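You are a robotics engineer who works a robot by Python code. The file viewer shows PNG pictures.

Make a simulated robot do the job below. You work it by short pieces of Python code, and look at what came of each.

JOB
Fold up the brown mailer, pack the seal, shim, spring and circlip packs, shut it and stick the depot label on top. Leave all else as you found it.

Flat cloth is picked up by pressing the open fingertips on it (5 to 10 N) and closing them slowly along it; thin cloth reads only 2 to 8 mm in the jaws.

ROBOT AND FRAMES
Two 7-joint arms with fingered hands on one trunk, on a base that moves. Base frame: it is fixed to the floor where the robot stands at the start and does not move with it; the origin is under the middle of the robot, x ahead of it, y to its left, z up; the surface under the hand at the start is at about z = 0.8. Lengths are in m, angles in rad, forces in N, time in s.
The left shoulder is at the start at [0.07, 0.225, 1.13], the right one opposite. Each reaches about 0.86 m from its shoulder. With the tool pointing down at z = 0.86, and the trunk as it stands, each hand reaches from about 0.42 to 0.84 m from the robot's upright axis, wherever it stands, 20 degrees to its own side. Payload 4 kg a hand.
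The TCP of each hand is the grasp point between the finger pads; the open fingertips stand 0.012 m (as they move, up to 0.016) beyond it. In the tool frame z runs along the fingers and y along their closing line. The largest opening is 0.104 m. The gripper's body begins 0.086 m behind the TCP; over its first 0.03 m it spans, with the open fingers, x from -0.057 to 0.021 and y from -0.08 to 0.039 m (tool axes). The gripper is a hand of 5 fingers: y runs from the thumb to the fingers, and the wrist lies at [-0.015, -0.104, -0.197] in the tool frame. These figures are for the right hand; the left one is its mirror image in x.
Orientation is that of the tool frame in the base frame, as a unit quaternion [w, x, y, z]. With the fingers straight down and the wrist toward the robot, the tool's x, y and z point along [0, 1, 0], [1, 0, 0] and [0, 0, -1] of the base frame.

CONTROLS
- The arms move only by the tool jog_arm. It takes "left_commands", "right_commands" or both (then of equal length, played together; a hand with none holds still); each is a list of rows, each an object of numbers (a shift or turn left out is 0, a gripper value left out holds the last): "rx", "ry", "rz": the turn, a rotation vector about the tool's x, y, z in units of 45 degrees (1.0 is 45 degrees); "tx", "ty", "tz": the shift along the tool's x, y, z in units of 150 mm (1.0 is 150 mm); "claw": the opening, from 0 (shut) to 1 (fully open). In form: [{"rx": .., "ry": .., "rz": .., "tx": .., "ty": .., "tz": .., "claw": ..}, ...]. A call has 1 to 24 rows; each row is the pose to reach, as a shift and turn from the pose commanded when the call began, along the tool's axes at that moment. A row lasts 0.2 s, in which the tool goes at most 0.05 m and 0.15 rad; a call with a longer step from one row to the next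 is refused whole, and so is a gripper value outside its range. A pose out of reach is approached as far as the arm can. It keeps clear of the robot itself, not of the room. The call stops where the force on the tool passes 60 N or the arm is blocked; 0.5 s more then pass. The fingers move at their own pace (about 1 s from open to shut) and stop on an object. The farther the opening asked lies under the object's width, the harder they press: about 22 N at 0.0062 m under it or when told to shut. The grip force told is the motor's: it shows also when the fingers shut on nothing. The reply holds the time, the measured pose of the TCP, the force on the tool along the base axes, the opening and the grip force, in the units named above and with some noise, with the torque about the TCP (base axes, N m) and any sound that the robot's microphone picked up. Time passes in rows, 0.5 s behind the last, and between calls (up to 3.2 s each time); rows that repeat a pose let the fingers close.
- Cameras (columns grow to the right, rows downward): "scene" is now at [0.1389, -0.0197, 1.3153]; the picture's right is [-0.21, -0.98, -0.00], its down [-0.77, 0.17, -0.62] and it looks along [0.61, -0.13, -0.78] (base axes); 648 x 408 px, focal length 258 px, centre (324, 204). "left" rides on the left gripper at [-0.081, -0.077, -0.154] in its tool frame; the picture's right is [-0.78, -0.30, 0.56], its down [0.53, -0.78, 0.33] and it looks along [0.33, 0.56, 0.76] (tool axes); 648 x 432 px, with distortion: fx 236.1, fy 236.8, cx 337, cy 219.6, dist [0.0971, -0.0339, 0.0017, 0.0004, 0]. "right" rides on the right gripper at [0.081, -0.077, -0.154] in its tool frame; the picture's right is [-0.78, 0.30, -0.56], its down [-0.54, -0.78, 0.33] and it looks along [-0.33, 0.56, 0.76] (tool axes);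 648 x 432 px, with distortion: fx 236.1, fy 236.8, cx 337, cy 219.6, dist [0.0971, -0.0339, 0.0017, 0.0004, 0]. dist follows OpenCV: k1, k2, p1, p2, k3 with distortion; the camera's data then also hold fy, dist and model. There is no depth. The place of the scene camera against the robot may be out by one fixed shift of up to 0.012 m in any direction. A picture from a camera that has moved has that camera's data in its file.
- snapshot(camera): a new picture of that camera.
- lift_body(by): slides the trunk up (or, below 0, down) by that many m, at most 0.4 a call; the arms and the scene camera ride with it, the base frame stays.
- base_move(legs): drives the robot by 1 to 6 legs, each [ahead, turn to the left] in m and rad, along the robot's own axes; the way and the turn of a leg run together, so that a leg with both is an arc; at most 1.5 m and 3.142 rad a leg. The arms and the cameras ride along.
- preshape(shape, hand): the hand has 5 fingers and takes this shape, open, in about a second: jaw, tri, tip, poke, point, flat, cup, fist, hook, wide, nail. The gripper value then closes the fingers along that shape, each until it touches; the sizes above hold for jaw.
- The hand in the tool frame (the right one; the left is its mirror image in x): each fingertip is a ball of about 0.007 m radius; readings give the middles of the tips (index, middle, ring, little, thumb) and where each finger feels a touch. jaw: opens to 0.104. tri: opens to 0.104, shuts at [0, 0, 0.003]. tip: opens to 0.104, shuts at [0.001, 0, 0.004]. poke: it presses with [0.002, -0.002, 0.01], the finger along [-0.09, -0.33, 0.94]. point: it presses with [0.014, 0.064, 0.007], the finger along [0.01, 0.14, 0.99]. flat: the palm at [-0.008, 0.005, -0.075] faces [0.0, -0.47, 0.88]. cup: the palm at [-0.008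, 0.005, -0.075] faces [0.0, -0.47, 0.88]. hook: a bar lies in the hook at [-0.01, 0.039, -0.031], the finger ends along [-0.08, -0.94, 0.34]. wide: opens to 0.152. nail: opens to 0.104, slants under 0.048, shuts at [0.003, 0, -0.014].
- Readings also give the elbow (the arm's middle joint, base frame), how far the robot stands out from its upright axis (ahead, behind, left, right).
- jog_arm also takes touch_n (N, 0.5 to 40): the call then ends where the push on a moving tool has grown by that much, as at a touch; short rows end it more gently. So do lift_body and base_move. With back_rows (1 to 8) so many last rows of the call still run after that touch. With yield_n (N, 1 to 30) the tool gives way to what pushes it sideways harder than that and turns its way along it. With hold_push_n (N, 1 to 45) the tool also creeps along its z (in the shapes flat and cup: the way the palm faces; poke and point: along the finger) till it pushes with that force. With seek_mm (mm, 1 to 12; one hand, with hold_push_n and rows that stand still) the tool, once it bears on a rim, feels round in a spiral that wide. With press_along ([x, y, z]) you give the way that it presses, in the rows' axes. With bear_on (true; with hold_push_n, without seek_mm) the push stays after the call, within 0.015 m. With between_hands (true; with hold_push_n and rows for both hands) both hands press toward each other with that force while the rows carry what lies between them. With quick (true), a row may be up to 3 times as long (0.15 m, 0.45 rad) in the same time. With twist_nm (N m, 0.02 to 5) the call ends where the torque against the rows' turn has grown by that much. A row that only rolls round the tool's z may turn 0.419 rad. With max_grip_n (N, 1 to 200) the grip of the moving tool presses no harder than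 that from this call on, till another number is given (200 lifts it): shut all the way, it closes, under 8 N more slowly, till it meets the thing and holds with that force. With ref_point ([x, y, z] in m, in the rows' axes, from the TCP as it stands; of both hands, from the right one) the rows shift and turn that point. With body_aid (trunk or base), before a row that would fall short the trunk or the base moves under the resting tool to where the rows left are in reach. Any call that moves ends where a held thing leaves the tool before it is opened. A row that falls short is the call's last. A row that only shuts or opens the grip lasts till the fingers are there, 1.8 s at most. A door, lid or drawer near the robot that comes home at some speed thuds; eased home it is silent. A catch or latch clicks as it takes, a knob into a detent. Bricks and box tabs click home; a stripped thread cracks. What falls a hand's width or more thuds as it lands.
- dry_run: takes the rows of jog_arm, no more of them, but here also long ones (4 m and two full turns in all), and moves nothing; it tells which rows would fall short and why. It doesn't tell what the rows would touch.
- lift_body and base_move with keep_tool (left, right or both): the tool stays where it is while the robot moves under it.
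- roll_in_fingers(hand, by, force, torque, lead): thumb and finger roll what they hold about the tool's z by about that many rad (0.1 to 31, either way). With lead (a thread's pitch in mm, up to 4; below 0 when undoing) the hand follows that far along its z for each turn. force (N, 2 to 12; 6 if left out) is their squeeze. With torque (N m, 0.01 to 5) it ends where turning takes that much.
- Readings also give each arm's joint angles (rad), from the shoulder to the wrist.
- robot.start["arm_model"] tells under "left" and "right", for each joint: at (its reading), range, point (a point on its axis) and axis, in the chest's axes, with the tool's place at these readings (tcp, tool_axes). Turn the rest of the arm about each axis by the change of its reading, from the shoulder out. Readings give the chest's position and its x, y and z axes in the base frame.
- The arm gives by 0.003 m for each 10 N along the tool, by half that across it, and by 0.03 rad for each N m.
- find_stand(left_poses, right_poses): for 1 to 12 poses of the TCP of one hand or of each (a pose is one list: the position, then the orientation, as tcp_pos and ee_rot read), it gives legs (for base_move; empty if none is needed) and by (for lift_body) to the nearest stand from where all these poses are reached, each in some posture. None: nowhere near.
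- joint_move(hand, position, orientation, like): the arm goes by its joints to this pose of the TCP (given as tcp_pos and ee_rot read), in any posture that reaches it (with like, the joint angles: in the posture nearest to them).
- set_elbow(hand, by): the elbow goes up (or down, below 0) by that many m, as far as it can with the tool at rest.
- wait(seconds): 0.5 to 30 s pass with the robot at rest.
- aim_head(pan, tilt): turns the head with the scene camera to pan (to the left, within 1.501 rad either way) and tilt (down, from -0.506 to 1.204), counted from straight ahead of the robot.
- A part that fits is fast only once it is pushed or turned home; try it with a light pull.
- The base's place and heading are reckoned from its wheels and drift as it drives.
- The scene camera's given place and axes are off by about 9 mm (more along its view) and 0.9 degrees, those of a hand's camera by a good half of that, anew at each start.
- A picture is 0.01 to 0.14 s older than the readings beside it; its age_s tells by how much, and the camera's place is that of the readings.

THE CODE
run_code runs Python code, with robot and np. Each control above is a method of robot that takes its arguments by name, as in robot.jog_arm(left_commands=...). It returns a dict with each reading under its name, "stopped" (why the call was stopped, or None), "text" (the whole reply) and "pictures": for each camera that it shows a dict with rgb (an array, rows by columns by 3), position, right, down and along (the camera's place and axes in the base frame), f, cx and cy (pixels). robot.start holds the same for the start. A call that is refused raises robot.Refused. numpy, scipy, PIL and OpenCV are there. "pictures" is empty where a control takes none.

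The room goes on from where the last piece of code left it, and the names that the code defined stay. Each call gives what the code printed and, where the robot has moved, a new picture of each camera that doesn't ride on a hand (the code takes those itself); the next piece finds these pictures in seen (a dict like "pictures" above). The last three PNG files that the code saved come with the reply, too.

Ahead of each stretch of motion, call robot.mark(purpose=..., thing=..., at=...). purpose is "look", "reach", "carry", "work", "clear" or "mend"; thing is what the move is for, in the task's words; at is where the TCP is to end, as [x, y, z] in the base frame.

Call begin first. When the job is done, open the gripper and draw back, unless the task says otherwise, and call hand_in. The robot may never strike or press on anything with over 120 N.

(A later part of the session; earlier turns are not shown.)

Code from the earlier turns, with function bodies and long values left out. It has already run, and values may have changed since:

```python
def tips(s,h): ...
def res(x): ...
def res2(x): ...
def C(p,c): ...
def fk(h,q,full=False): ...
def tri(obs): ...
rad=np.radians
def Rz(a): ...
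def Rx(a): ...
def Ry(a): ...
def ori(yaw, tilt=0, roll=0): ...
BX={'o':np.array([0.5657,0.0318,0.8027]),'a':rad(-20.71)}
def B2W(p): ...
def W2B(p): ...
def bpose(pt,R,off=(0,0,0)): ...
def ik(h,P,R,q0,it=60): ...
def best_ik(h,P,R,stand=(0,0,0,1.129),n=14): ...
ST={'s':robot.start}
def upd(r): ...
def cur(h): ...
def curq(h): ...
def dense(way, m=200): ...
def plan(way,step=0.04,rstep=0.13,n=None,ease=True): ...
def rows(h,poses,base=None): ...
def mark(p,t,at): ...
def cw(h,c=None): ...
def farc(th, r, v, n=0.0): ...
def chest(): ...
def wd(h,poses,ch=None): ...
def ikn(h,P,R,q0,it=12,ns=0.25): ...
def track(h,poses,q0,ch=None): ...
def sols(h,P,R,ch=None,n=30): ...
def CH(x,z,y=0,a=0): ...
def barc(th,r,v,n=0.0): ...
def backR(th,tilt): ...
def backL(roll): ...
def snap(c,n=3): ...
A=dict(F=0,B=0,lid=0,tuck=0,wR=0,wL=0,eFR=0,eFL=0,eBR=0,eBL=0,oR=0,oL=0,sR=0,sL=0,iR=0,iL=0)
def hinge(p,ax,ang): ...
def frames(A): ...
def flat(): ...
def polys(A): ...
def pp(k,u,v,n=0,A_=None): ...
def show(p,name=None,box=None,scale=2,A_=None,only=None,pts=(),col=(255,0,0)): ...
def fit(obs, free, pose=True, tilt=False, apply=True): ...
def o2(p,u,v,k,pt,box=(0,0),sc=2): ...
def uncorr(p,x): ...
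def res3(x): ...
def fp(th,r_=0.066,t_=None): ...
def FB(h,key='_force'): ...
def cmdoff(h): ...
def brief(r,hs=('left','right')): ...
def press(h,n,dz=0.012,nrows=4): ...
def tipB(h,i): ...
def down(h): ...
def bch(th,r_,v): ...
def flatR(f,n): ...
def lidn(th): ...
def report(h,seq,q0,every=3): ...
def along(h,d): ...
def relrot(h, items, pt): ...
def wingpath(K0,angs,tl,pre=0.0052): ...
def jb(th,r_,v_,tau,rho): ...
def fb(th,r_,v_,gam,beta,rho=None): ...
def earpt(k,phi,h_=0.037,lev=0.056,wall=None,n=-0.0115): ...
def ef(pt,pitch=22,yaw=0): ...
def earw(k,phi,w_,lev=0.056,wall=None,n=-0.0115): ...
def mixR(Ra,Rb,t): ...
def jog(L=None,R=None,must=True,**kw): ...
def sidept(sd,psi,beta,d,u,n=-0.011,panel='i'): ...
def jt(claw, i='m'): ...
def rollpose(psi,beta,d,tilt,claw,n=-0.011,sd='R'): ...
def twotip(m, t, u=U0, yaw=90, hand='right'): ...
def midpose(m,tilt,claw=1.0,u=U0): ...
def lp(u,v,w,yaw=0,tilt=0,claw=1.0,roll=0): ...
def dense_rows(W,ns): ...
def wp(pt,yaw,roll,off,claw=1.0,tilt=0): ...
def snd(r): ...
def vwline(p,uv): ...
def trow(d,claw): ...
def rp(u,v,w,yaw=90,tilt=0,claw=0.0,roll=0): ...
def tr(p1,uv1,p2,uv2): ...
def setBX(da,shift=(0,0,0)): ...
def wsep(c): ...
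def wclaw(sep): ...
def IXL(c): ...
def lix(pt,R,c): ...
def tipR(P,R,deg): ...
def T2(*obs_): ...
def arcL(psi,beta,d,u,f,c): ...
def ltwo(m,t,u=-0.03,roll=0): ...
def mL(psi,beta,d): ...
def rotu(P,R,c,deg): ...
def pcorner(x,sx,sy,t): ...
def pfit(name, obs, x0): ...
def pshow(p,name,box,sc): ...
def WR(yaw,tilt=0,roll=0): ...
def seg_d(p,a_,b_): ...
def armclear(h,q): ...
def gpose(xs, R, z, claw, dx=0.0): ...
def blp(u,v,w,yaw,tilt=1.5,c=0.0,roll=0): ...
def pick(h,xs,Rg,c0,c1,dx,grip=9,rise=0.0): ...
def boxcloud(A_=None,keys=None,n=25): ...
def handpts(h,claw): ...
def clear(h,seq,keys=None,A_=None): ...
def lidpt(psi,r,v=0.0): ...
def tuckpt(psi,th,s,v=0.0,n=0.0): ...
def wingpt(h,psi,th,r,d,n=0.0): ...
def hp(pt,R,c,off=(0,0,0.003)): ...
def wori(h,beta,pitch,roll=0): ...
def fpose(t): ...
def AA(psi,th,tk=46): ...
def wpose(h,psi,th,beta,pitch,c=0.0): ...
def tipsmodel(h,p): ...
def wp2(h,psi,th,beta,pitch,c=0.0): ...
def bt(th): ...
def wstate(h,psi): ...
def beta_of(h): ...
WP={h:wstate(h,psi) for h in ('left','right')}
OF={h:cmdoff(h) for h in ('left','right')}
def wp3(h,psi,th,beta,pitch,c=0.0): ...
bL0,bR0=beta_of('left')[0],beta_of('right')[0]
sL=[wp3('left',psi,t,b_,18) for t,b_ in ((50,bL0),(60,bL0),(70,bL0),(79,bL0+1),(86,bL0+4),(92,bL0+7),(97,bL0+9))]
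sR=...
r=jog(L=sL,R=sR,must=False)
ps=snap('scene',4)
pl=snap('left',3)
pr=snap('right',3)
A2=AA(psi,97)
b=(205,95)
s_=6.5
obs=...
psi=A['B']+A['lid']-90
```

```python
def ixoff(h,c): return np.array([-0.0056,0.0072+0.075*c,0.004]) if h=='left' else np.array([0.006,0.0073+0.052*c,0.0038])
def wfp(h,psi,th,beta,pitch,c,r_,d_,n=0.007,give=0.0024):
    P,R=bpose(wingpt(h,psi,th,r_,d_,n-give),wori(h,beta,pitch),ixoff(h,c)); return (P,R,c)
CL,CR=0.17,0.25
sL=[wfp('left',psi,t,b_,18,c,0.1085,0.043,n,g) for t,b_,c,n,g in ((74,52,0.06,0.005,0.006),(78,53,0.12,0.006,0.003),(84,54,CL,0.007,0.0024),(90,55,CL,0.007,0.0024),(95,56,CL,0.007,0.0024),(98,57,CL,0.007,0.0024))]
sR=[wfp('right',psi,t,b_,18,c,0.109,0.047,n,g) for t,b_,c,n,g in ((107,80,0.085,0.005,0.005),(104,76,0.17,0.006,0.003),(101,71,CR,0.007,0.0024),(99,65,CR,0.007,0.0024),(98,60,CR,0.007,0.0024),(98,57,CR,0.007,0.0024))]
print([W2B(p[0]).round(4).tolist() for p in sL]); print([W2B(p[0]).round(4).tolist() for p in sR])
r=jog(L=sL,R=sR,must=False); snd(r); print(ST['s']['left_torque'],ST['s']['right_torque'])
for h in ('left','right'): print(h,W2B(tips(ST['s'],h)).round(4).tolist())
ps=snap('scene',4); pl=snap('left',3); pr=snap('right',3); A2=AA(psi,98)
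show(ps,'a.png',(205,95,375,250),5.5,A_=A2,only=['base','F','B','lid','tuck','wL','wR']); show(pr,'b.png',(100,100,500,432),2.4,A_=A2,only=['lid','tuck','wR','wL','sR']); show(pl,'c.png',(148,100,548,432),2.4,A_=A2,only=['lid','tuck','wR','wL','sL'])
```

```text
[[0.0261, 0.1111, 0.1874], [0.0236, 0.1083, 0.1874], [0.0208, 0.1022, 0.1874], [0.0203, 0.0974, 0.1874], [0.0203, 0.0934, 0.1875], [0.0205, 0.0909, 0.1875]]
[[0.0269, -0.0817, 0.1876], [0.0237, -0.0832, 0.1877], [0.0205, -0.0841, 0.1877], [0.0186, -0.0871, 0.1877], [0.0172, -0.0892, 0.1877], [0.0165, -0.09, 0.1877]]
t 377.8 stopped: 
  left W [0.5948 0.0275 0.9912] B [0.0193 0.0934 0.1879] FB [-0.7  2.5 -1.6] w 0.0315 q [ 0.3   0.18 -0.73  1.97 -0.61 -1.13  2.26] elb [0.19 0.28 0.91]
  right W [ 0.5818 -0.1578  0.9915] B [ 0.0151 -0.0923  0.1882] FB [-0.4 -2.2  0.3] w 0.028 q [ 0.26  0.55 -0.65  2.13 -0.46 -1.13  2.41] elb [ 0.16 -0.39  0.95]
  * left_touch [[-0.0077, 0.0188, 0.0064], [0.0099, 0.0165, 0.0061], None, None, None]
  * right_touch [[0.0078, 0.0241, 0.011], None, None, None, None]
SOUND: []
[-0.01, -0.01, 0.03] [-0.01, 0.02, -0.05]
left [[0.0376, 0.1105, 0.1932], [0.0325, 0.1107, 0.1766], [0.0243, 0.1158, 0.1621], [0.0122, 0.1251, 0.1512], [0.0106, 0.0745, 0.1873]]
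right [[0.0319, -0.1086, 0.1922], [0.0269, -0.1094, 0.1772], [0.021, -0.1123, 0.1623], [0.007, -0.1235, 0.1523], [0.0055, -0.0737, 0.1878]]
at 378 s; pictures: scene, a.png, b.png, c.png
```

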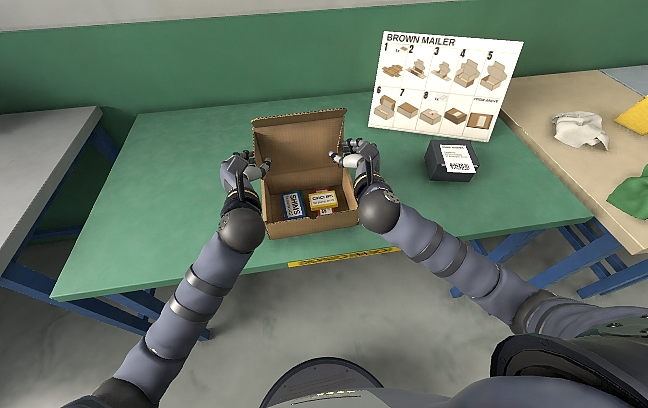

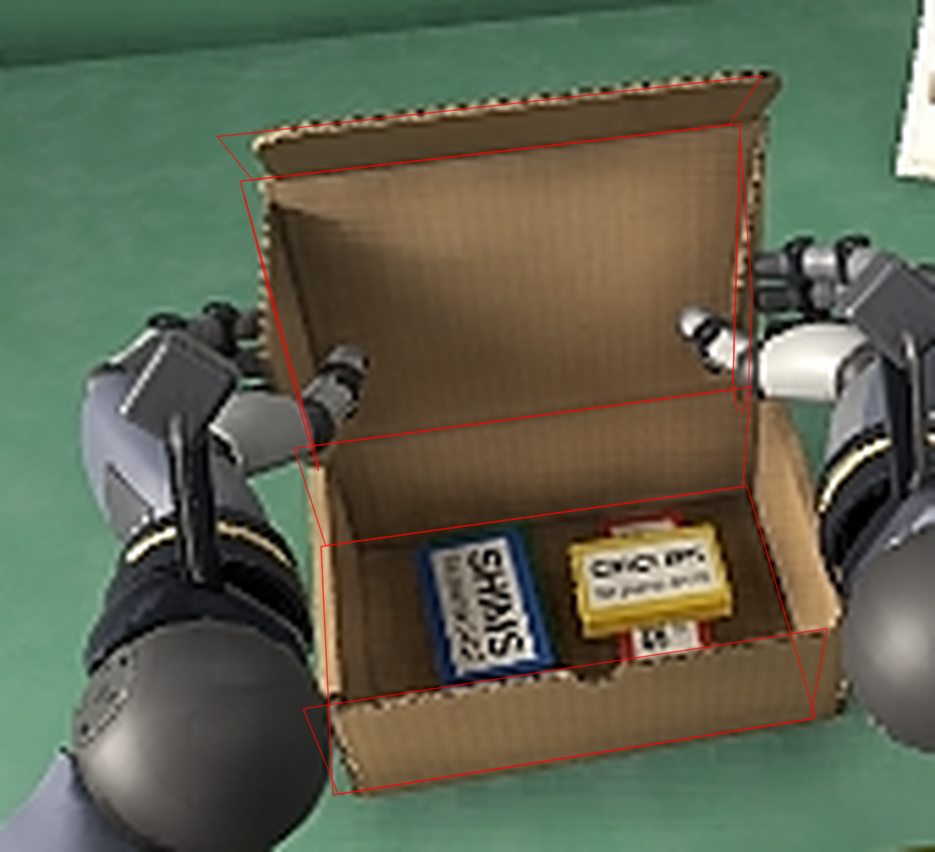

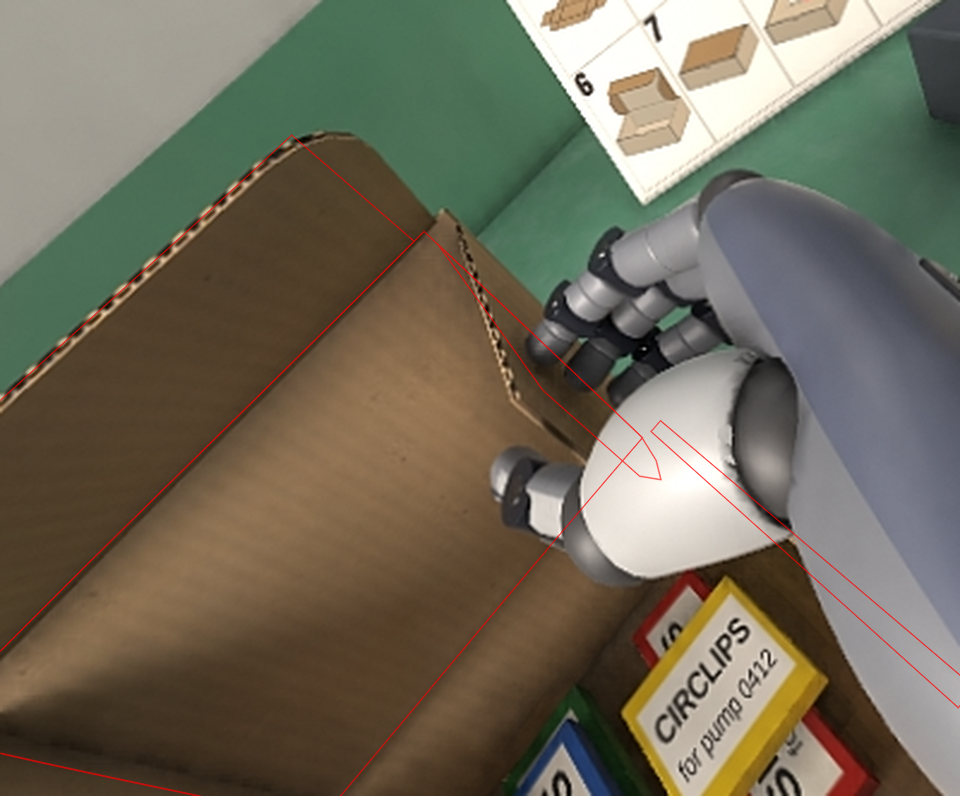

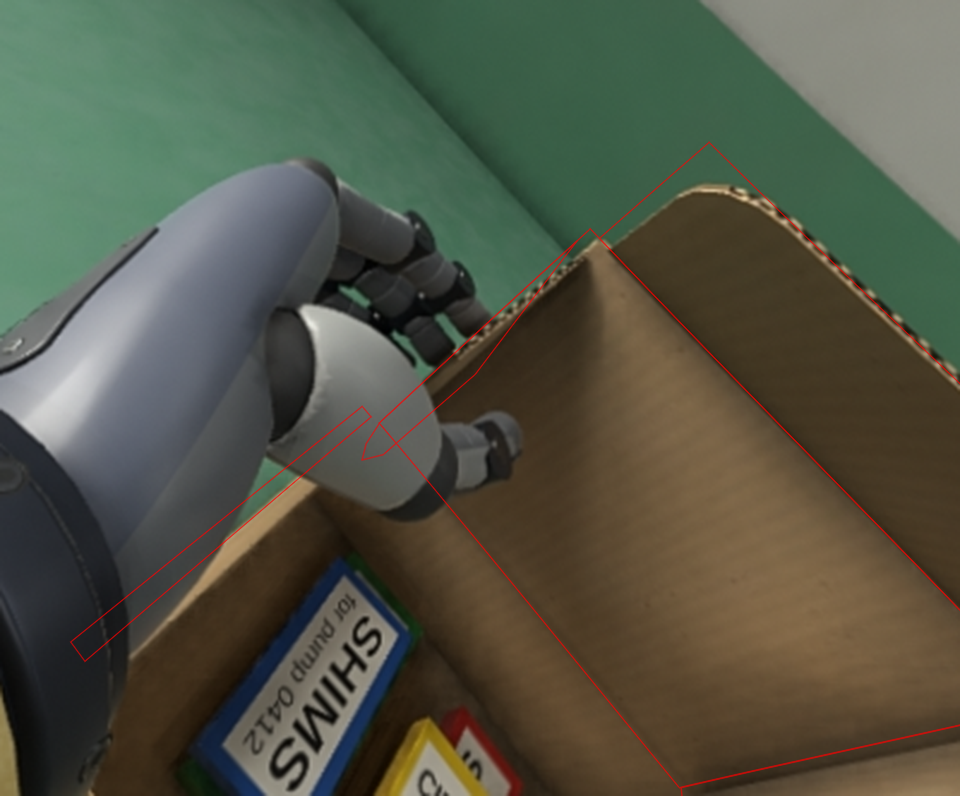

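```python
sL=[wfp('left',psi,t,57,18,CL,0.1075,0.043) for t in (98,98,99,100,100)]
sR=[wfp('right',psi,98,b_,18,c,0.108,0.047) for b_,c in ((57,0.2),(58,0.15),(58,0.11),(58,0.075),(58,0.075))]
r=jog(L=sL,R=sR,must=False); snd(r); print(ST['s']['left_torque'],ST['s']['right_torque'])
for h in ('left','right'): print(h,W2B(tips(ST['s'],h)).round(4).tolist())
ps=snap('scene',4); pl=snap('left',3); pr=snap('right',3); A2=AA(psi,98)
show(ps,'a.png',(205,95,375,250),6.5,A_=A2,only=['base','F','B','lid','tuck','wL','wR']); show(pr,'b.png',(0,100,500,432),2.2,A_=A2,only=['lid','tuck','wR','wL','sR']); show(pl,'c.png',(148,100,648,432),2.2,A_=A2,only=['lid','tuck','wR','wL','sL'])
```

```text
t 379.6 stopped: 
  left W [0.5956 0.0239 0.9898] B [0.0203 0.0899 0.1865] FB [0.  1.8 0.1] w 0.0265 q [ 0.34  0.2  -0.78  1.95 -0.63 -1.18  2.31] elb [0.21 0.28 0.91]
  right W [ 0.5902 -0.1626  0.9919] B [ 0.0237 -0.0967  0.1886] FB [ 0.4 -1.7  0.6] w 0.0217 q [ 0.26  0.53 -0.65  2.1  -0.48 -1.14  2.42] elb [ 0.16 -0.38  0.94]
  * left_touch [[-0.0072, 0.0159, 0.008], None, None, None, None]
  * right_touch [[0.0084, 0.0167, 0.0114], None, None, None, None]
SOUND: []
[0.01, -0.01, 0.04] [-0.01, 0.02, -0.04]
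left [[0.0354, 0.103, 0.1919], [0.0318, 0.1066, 0.1752], [0.0249, 0.1125, 0.1609], [0.0126, 0.1216, 0.15], [0.0119, 0.0708, 0.1857]]
right [[0.0369, -0.1095, 0.1937], [0.0336, -0.1113, 0.1768], [0.0255, -0.1137, 0.1626], [0.0121, -0.1228, 0.1514], [0.0191, -0.0855, 0.1889]]
at 380 s; pictures: scene, a.png, b.png, c.png
```

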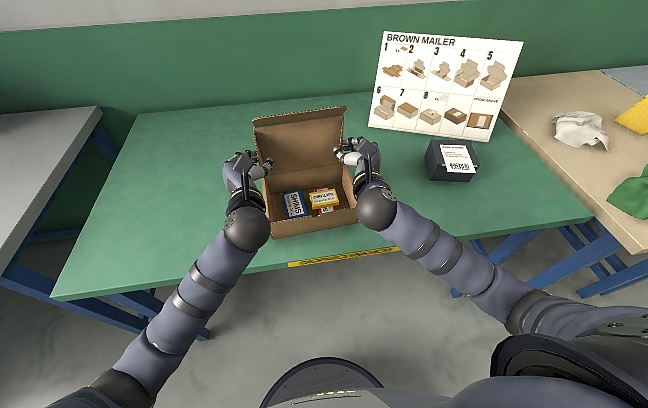

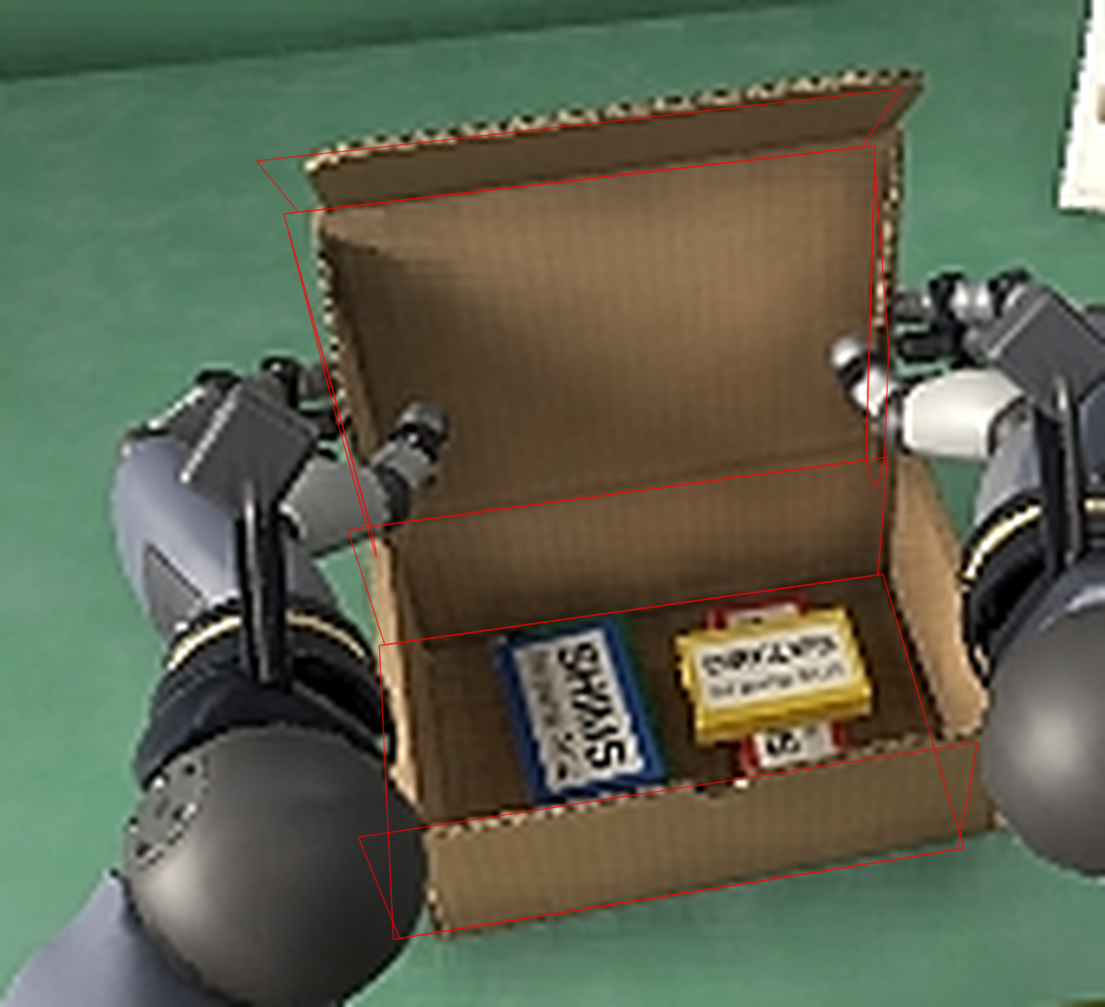

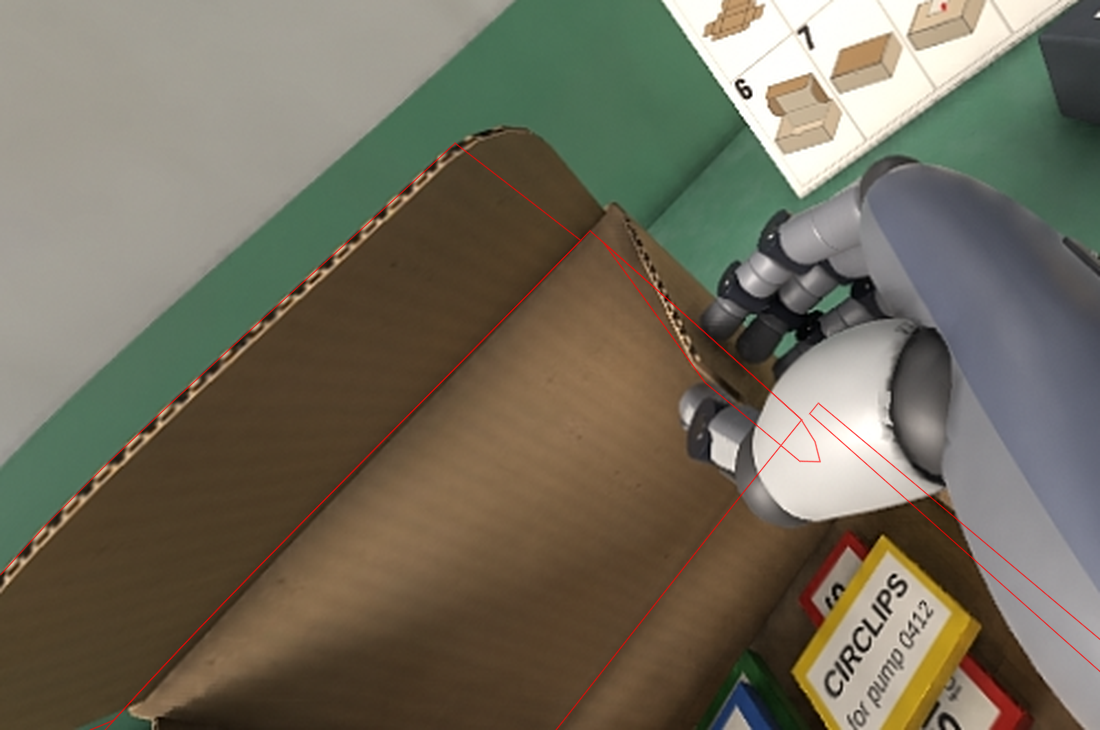

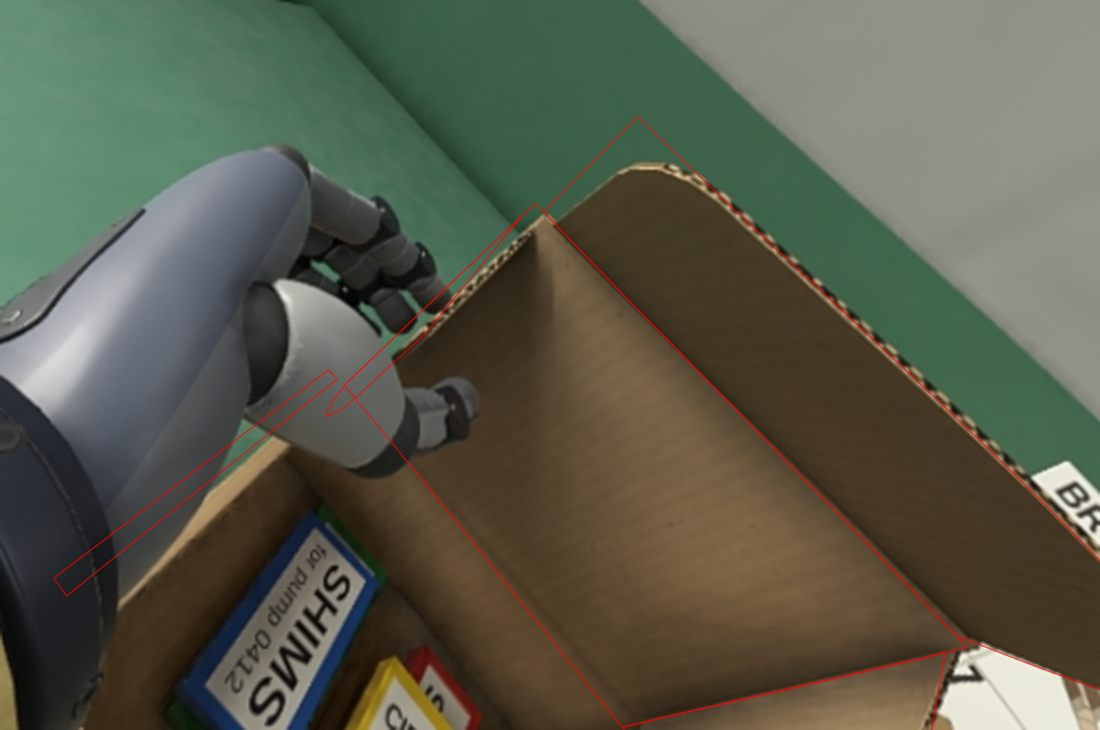

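```python
ps=snap('scene',4); pl=snap('left',3); pr=snap('right',3)
b=(205,95); s_=6.5
obs=[o2(ps,445,937,'base',(-0.078,0.1155),b,s_),o2(ps,900,130,'lid',(0.309,-0.106),b,s_),o2(ps,316,214,'lid',(0.309,0.106),b,s_),o2(ps,337,405,'wL',(0.275,0.18),b,s_),o2(ps,880,315,'wR',(0.275,-0.18),b,s_),o2(ps,722,783,'F',(-0.159,0),b,s_),
     o2(pr,612,204,'lid',(0.309,-0.106),(0,100),2.2),o2(pr,701,366,'wR',(0.275,-0.18),(0,100),2.2),o2(pr,131,708,'lid',(0.309,0.106),(0,100),2.2),
     o2(pl,542,214,'lid',(0.309,0.106),(148,100),2.2),o2(pl,978,644,'lid',(0.309,-0.106),(148,100),2.2),o2(pl,393,358,'wL',(0.275,0.18),(148,100),2.2)]
A['wL']=92; A['wR']=108
x=fit(obs,['lid','wR','wL']); print(BX,np.degrees(BX['a'])); psi=A['B']+A['lid']-90
show(ps,'a.png',(205,95,375,250),5.5,only=['base','F','B','lid','tuck','wL','wR','sL','sR']); show(pr,'b.png',(0,100,500,432),2.2,only=['lid','tuck','wR','wL','sR']); show(pl,'c.png',(148,100,648,432),2.2,only=['lid','tuck','wR','wL','sL'])
r=upd(robot.dry_run(left_commands=[{'tx':0}])) if False else None
for h in ('left','right'): print(h,W2B(tips(ST['s'],h)).round(4).tolist(),beta_of(h),cmdoff(h))
```

```text
shift [ 0.0149 -0.0155 -0.    ] yaw,pitch,roll [ 3.3  0.  -0. ] {'lid': np.float64(-2.0), 'wR': np.float64(108.2), 'wL': np.float64(86.4)} res [ 0.2 -4.  -0.5 -0.7 -0.2 -0.2  0.5  3.9  0.6  2.6 -0.5 -5.6 -4.8  0.3 -1.  -0.7 -3.2  1.1  4.6  4.   1.   1.  10.3 -7.2]
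{'o': array([ 0.586 , -0.0804,  0.8033]), 'a': np.float64(0.010866907398254196)} 0.6226279302794555
left [[0.0266, 0.1165, 0.1919], [0.0232, 0.1202, 0.1752], [0.0166, 0.1266, 0.1609], [0.0049, 0.1364, 0.15], [0.0013, 0.0857, 0.1857]] (np.float64(53.43140562481395), np.float64(17.855149814489724)) [ 0.0006 -0.0028 -0.0004]
right [[0.0158, -0.0958, 0.1937], [0.0123, -0.0974, 0.1768], [0.0042, -0.0993, 0.1626], [-0.0098, -0.1076, 0.1514], [-0.0006, -0.0708, 0.1889]] (np.float64(61.04094773580897), np.float64(17.62414706221185)) [-0.0004  0.0013 -0.0024]
at 380 s; pictures: scene, a.png, b.png, c.png
```

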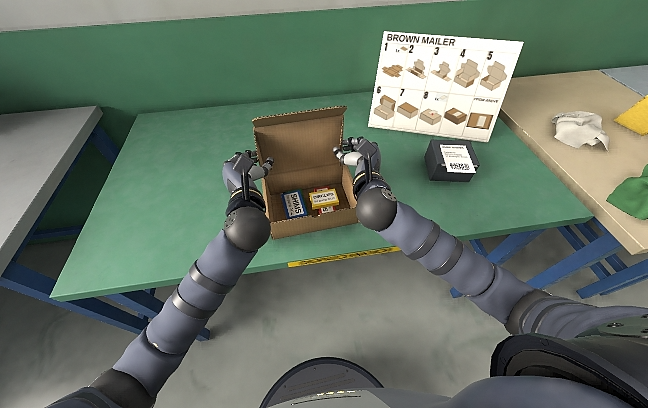

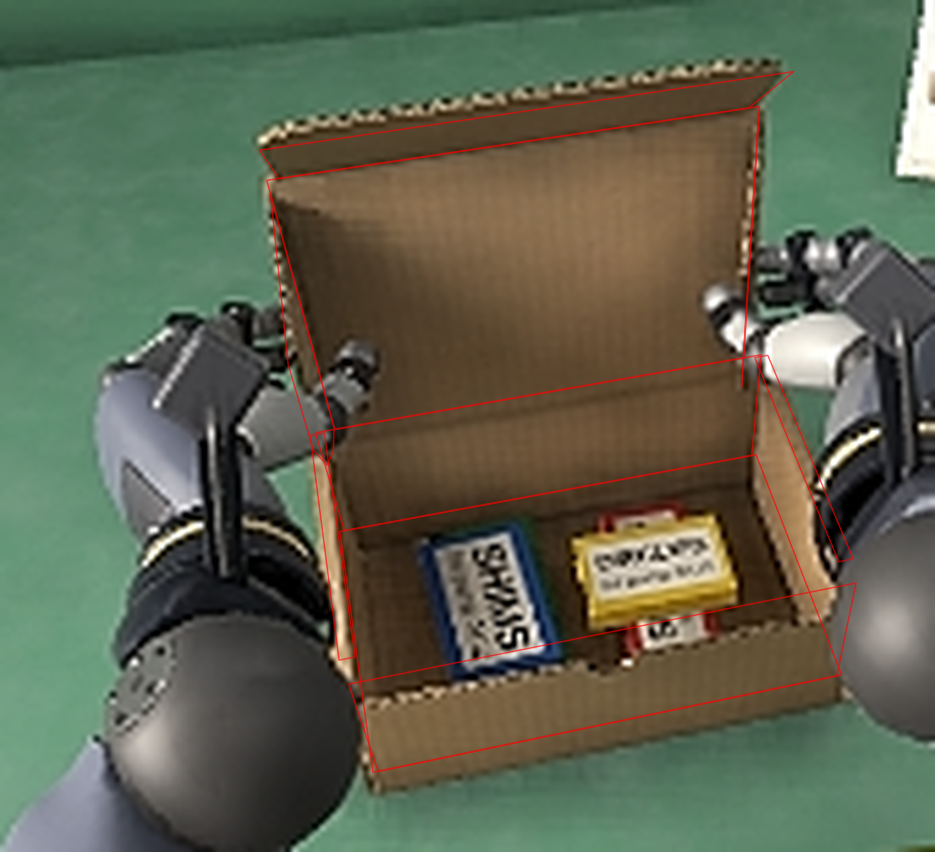

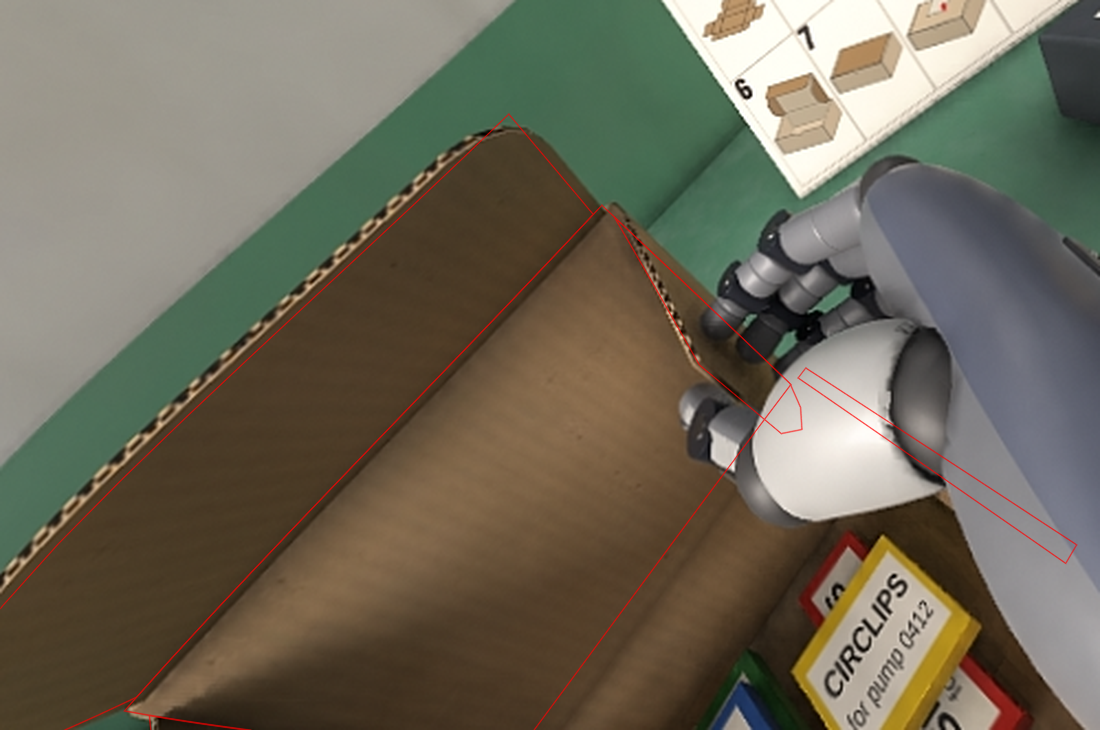

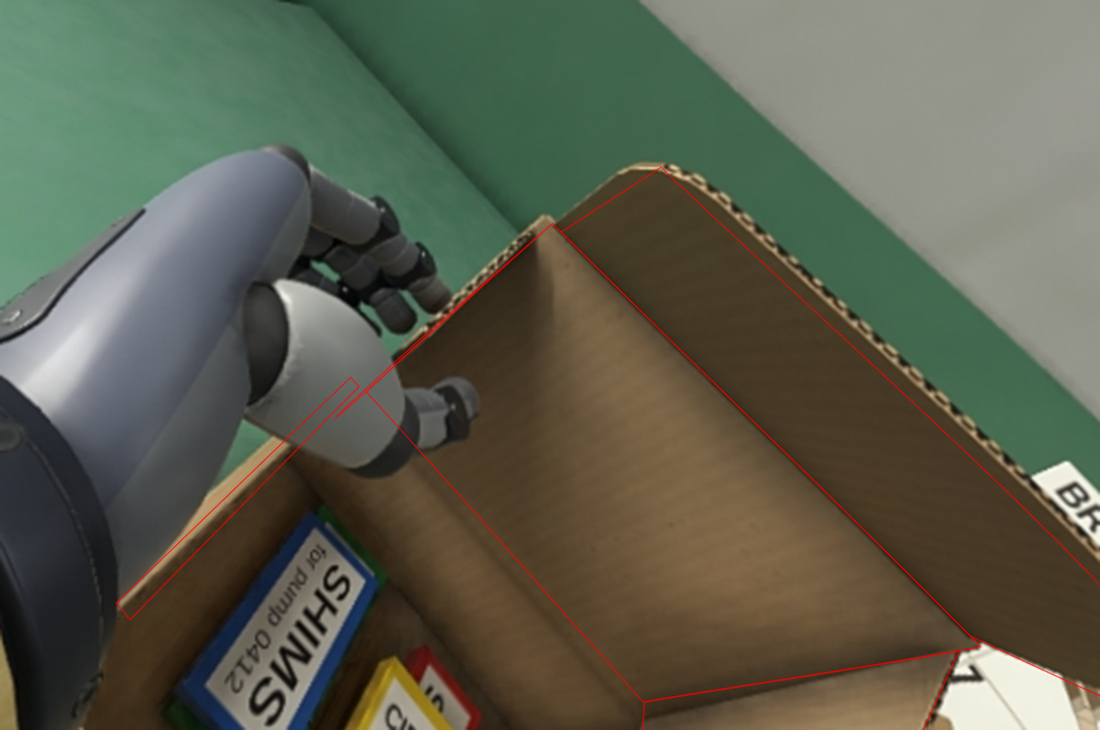

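```python
BX['o']=np.array([0.573,-0.075,0.8033]); BX['a']=rad(-1.5); A['lid']=-6; A['wL']=92; A['wR']=105
obs=[o2(ps,445,937,'base',(-0.078,0.1155),b,s_),o2(ps,990,828,'base',(-0.078,-0.1155),b,s_),o2(ps,900,130,'lid',(0.309,-0.106),b,s_),o2(ps,316,214,'lid',(0.309,0.106),b,s_),o2(ps,722,783,'F',(-0.159,0),b,s_),
     o2(pr,612,204,'lid',(0.309,-0.106),(0,100),2.2),o2(pr,701,366,'wR',(0.275,-0.18),(0,100),2.2),o2(pr,131,708,'lid',(0.309,0.106),(0,100),2.2),
     o2(pl,542,214,'lid',(0.309,0.106),(148,100),2.2),o2(pl,978,644,'lid',(0.309,-0.106),(148,100),2.2),o2(pl,420,331,'wL',(0.275,0.18),(148,100),2.2)]
x=fit(obs,['lid','wR','wL']); print(BX,np.degrees(BX['a'])); psi=A['B']+A['lid']-90
show(ps,'a.png',(205,95,375,250),5.5,only=['base','F','B','lid','tuck','wL','wR','sL','sR']); show(pr,'b.png',(0,100,500,432),2.2,only=['lid','tuck','wR','wL','sR','B']); show(pl,'c.png',(148,100,648,432),2.2,only=['lid','tuck','wR','wL','sL','B'])
for h in ('left','right'): print(h,W2B(tips(ST['s'],h)).round(4).tolist(),beta_of(h))
```

```text
shift [ 0.0003 -0.0036 -0.    ] yaw,pitch,roll [ 1.3  0.  -0. ] {'lid': np.float64(-6.7), 'wR': np.float64(105.9), 'wL': np.float64(86.4)} res [-0.5 -0.2  0.3 -0.1 -0.6 -0.2 -0.5 -0.4 -0.7 -1.2 -4.5  1.4 -1.6 -3.3 -3.   0.3  4.2  3.3  0.9  2.5  0.3 -0.3]
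{'o': array([ 0.5733, -0.0786,  0.8033]), 'a': np.float64(-0.004203610528392913)} -0.2408491419936718
left [[0.0375, 0.1151, 0.1919], [0.0341, 0.1188, 0.1752], [0.0274, 0.1251, 0.1609], [0.0156, 0.1347, 0.15], [0.0127, 0.084, 0.1857]] (np.float64(54.294882697087075), np.float64(17.855149814489724))
right [[0.0299, -0.0973, 0.1937], [0.0265, -0.0989, 0.1768], [0.0184, -0.101, 0.1626], [0.0045, -0.1095, 0.1514], [0.0131, -0.0725, 0.1889]] (np.float64(60.177470663535836), np.float64(17.62414706221185))
at 380 s; pictures: a.png, b.png, c.png
```

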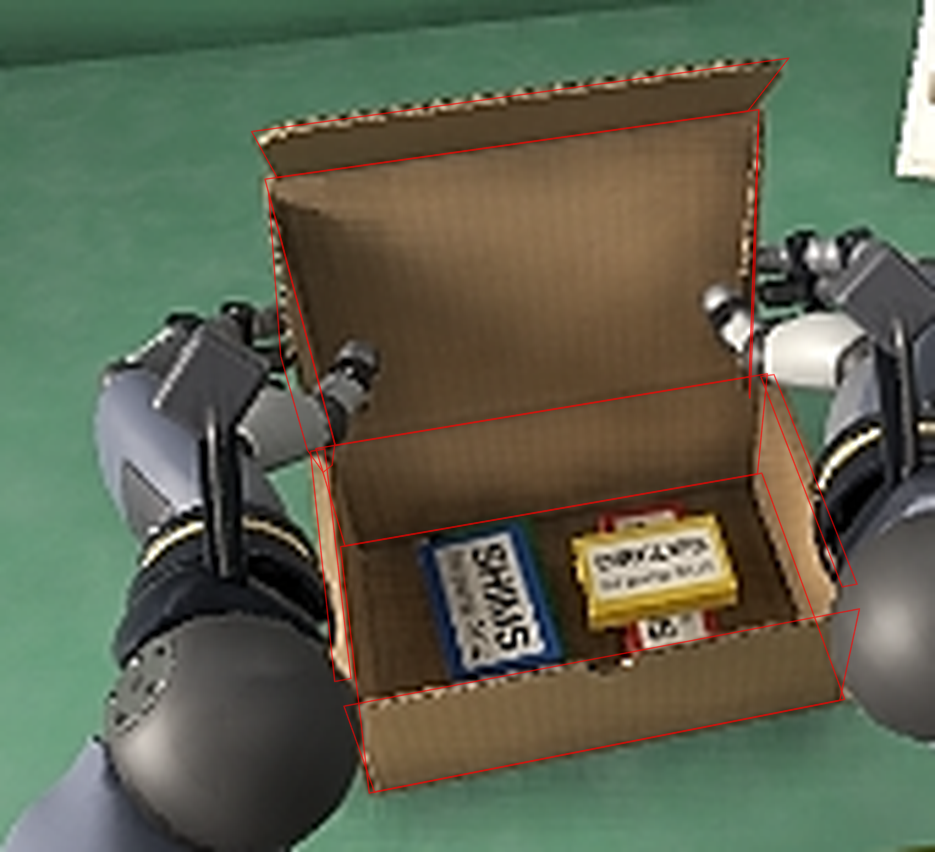

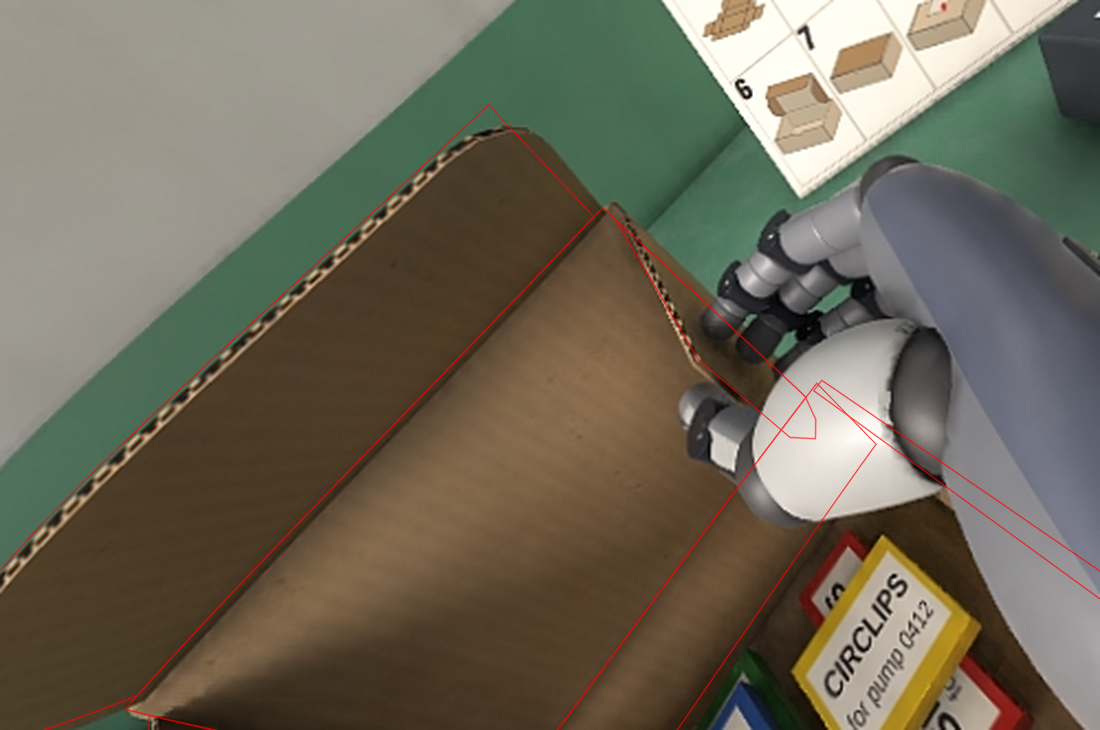

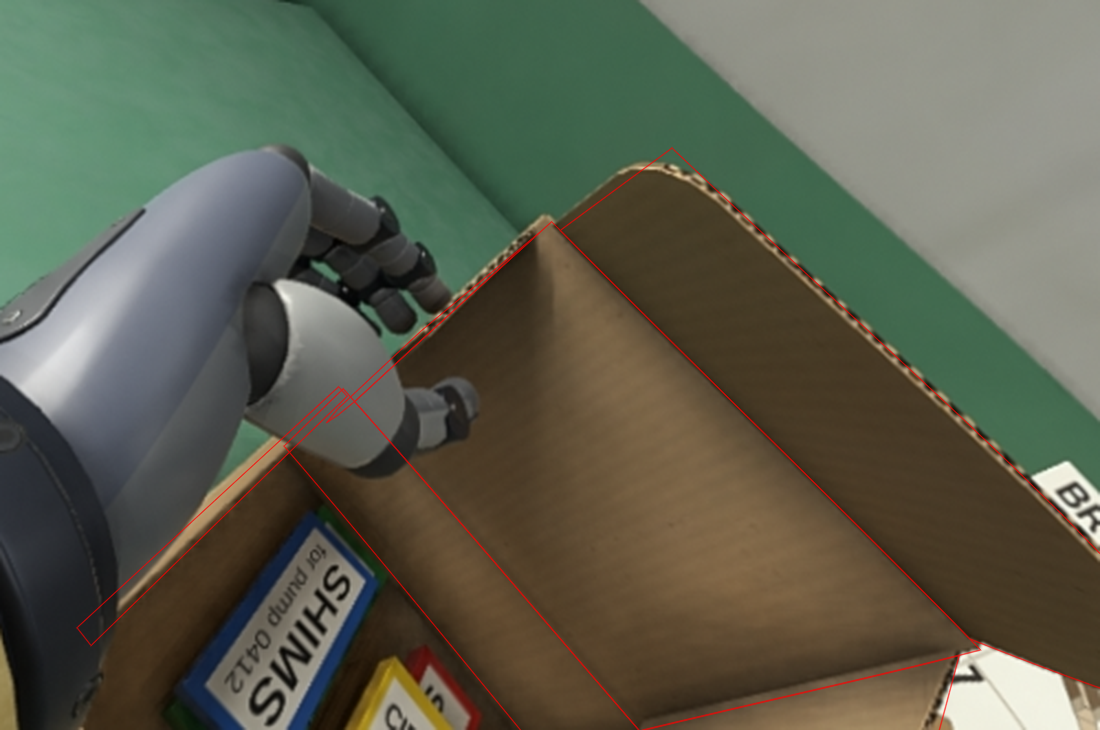

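```python
sL=[wfp('left',psi,t,55,18,CL,0.109,0.0425,give=0.0018) for t in (88,88,88,91,95,99,99)]
sR=[wfp('right',psi,t,60,18,0.06,0.110,0.050,give=0.0018) for t in (108,107,106,104,101,99,99)]
print([W2B(p[0]).round(4).tolist() for p in (sL[0],sL[-1],sR[0],sR[-1])],W2B(cur('left')[0]),W2B(cur('right')[0]))
r=jog(L=sL,R=sR,must=False); snd(r); print(ST['s']['left_torque'],ST['s']['right_torque'])
for h in ('left','right'): print(h,W2B(tips(ST['s'],h)).round(4).tolist())
ps=snap('scene',4); pl=snap('left',3); pr=snap('right',3); A2=AA(psi,99)
show(ps,'a.png',(205,95,375,250),6.5,A_=A2,only=['base','F','B','lid','tuck','wL','wR']); show(pr,'b.png',(0,100,500,432),2.2,A_=A2,only=['lid','tuck','wR','wL','sR']); show(pl,'c.png',(148,100,648,432),2.2,A_=A2,only=['lid','tuck','wR','wL','sL'])
```

```text
[[0.0219, 0.0995, 0.1882], [0.0214, 0.0913, 0.1882], [0.0211, -0.0892, 0.1892], [0.0201, -0.097, 0.1892]] [0.0219 0.1026 0.1865] [ 0.0173 -0.0839  0.1886]
t 380.9 stopped: stopped in row 5 (right hand): the held thing left the tool; the commanded pose is now the
  left W [0.5976 0.0185 0.9923] B [0.0239 0.0972 0.189 ] FB [-0.2  1.4  0.7] w 0.0272 q [ 0.34  0.17 -0.78  1.94 -0.65 -1.2   2.31] elb [0.21 0.27 0.92]
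  right W [ 0.5944 -0.1691  0.9904] B [ 0.0215 -0.0904  0.1871] FB [-0.8 -1.4  0.4] w 0.0182 q [ 0.27  0.54 -0.63  2.1  -0.45 -1.14  2.41] elb [ 0.16 -0.38  0.94]
  * left_touch [[-0.0069, 0.0149, 0.0077], None, None, None, None]
  * right_touch [[0.0091, 0.016, 0.0115], None, None, None, [0.0005, -0.0054, -0.0017]]
SOUND: []
[0.0, -0.02, 0.01] [0.0, 0.01, -0.07]
left [[0.0396, 0.1105, 0.1929], [0.0358, 0.1137, 0.1777], [0.029, 0.1198, 0.1634], [0.017, 0.1293, 0.1527], [0.015, 0.0785, 0.1882]]
right [[0.0347, -0.1023, 0.1916], [0.0304, -0.1049, 0.1749], [0.0212, -0.1056, 0.1609], [0.0083, -0.1159, 0.15], [0.0177, -0.0795, 0.187]]
at 381 s; pictures: scene, a.png, b.png, c.png
```

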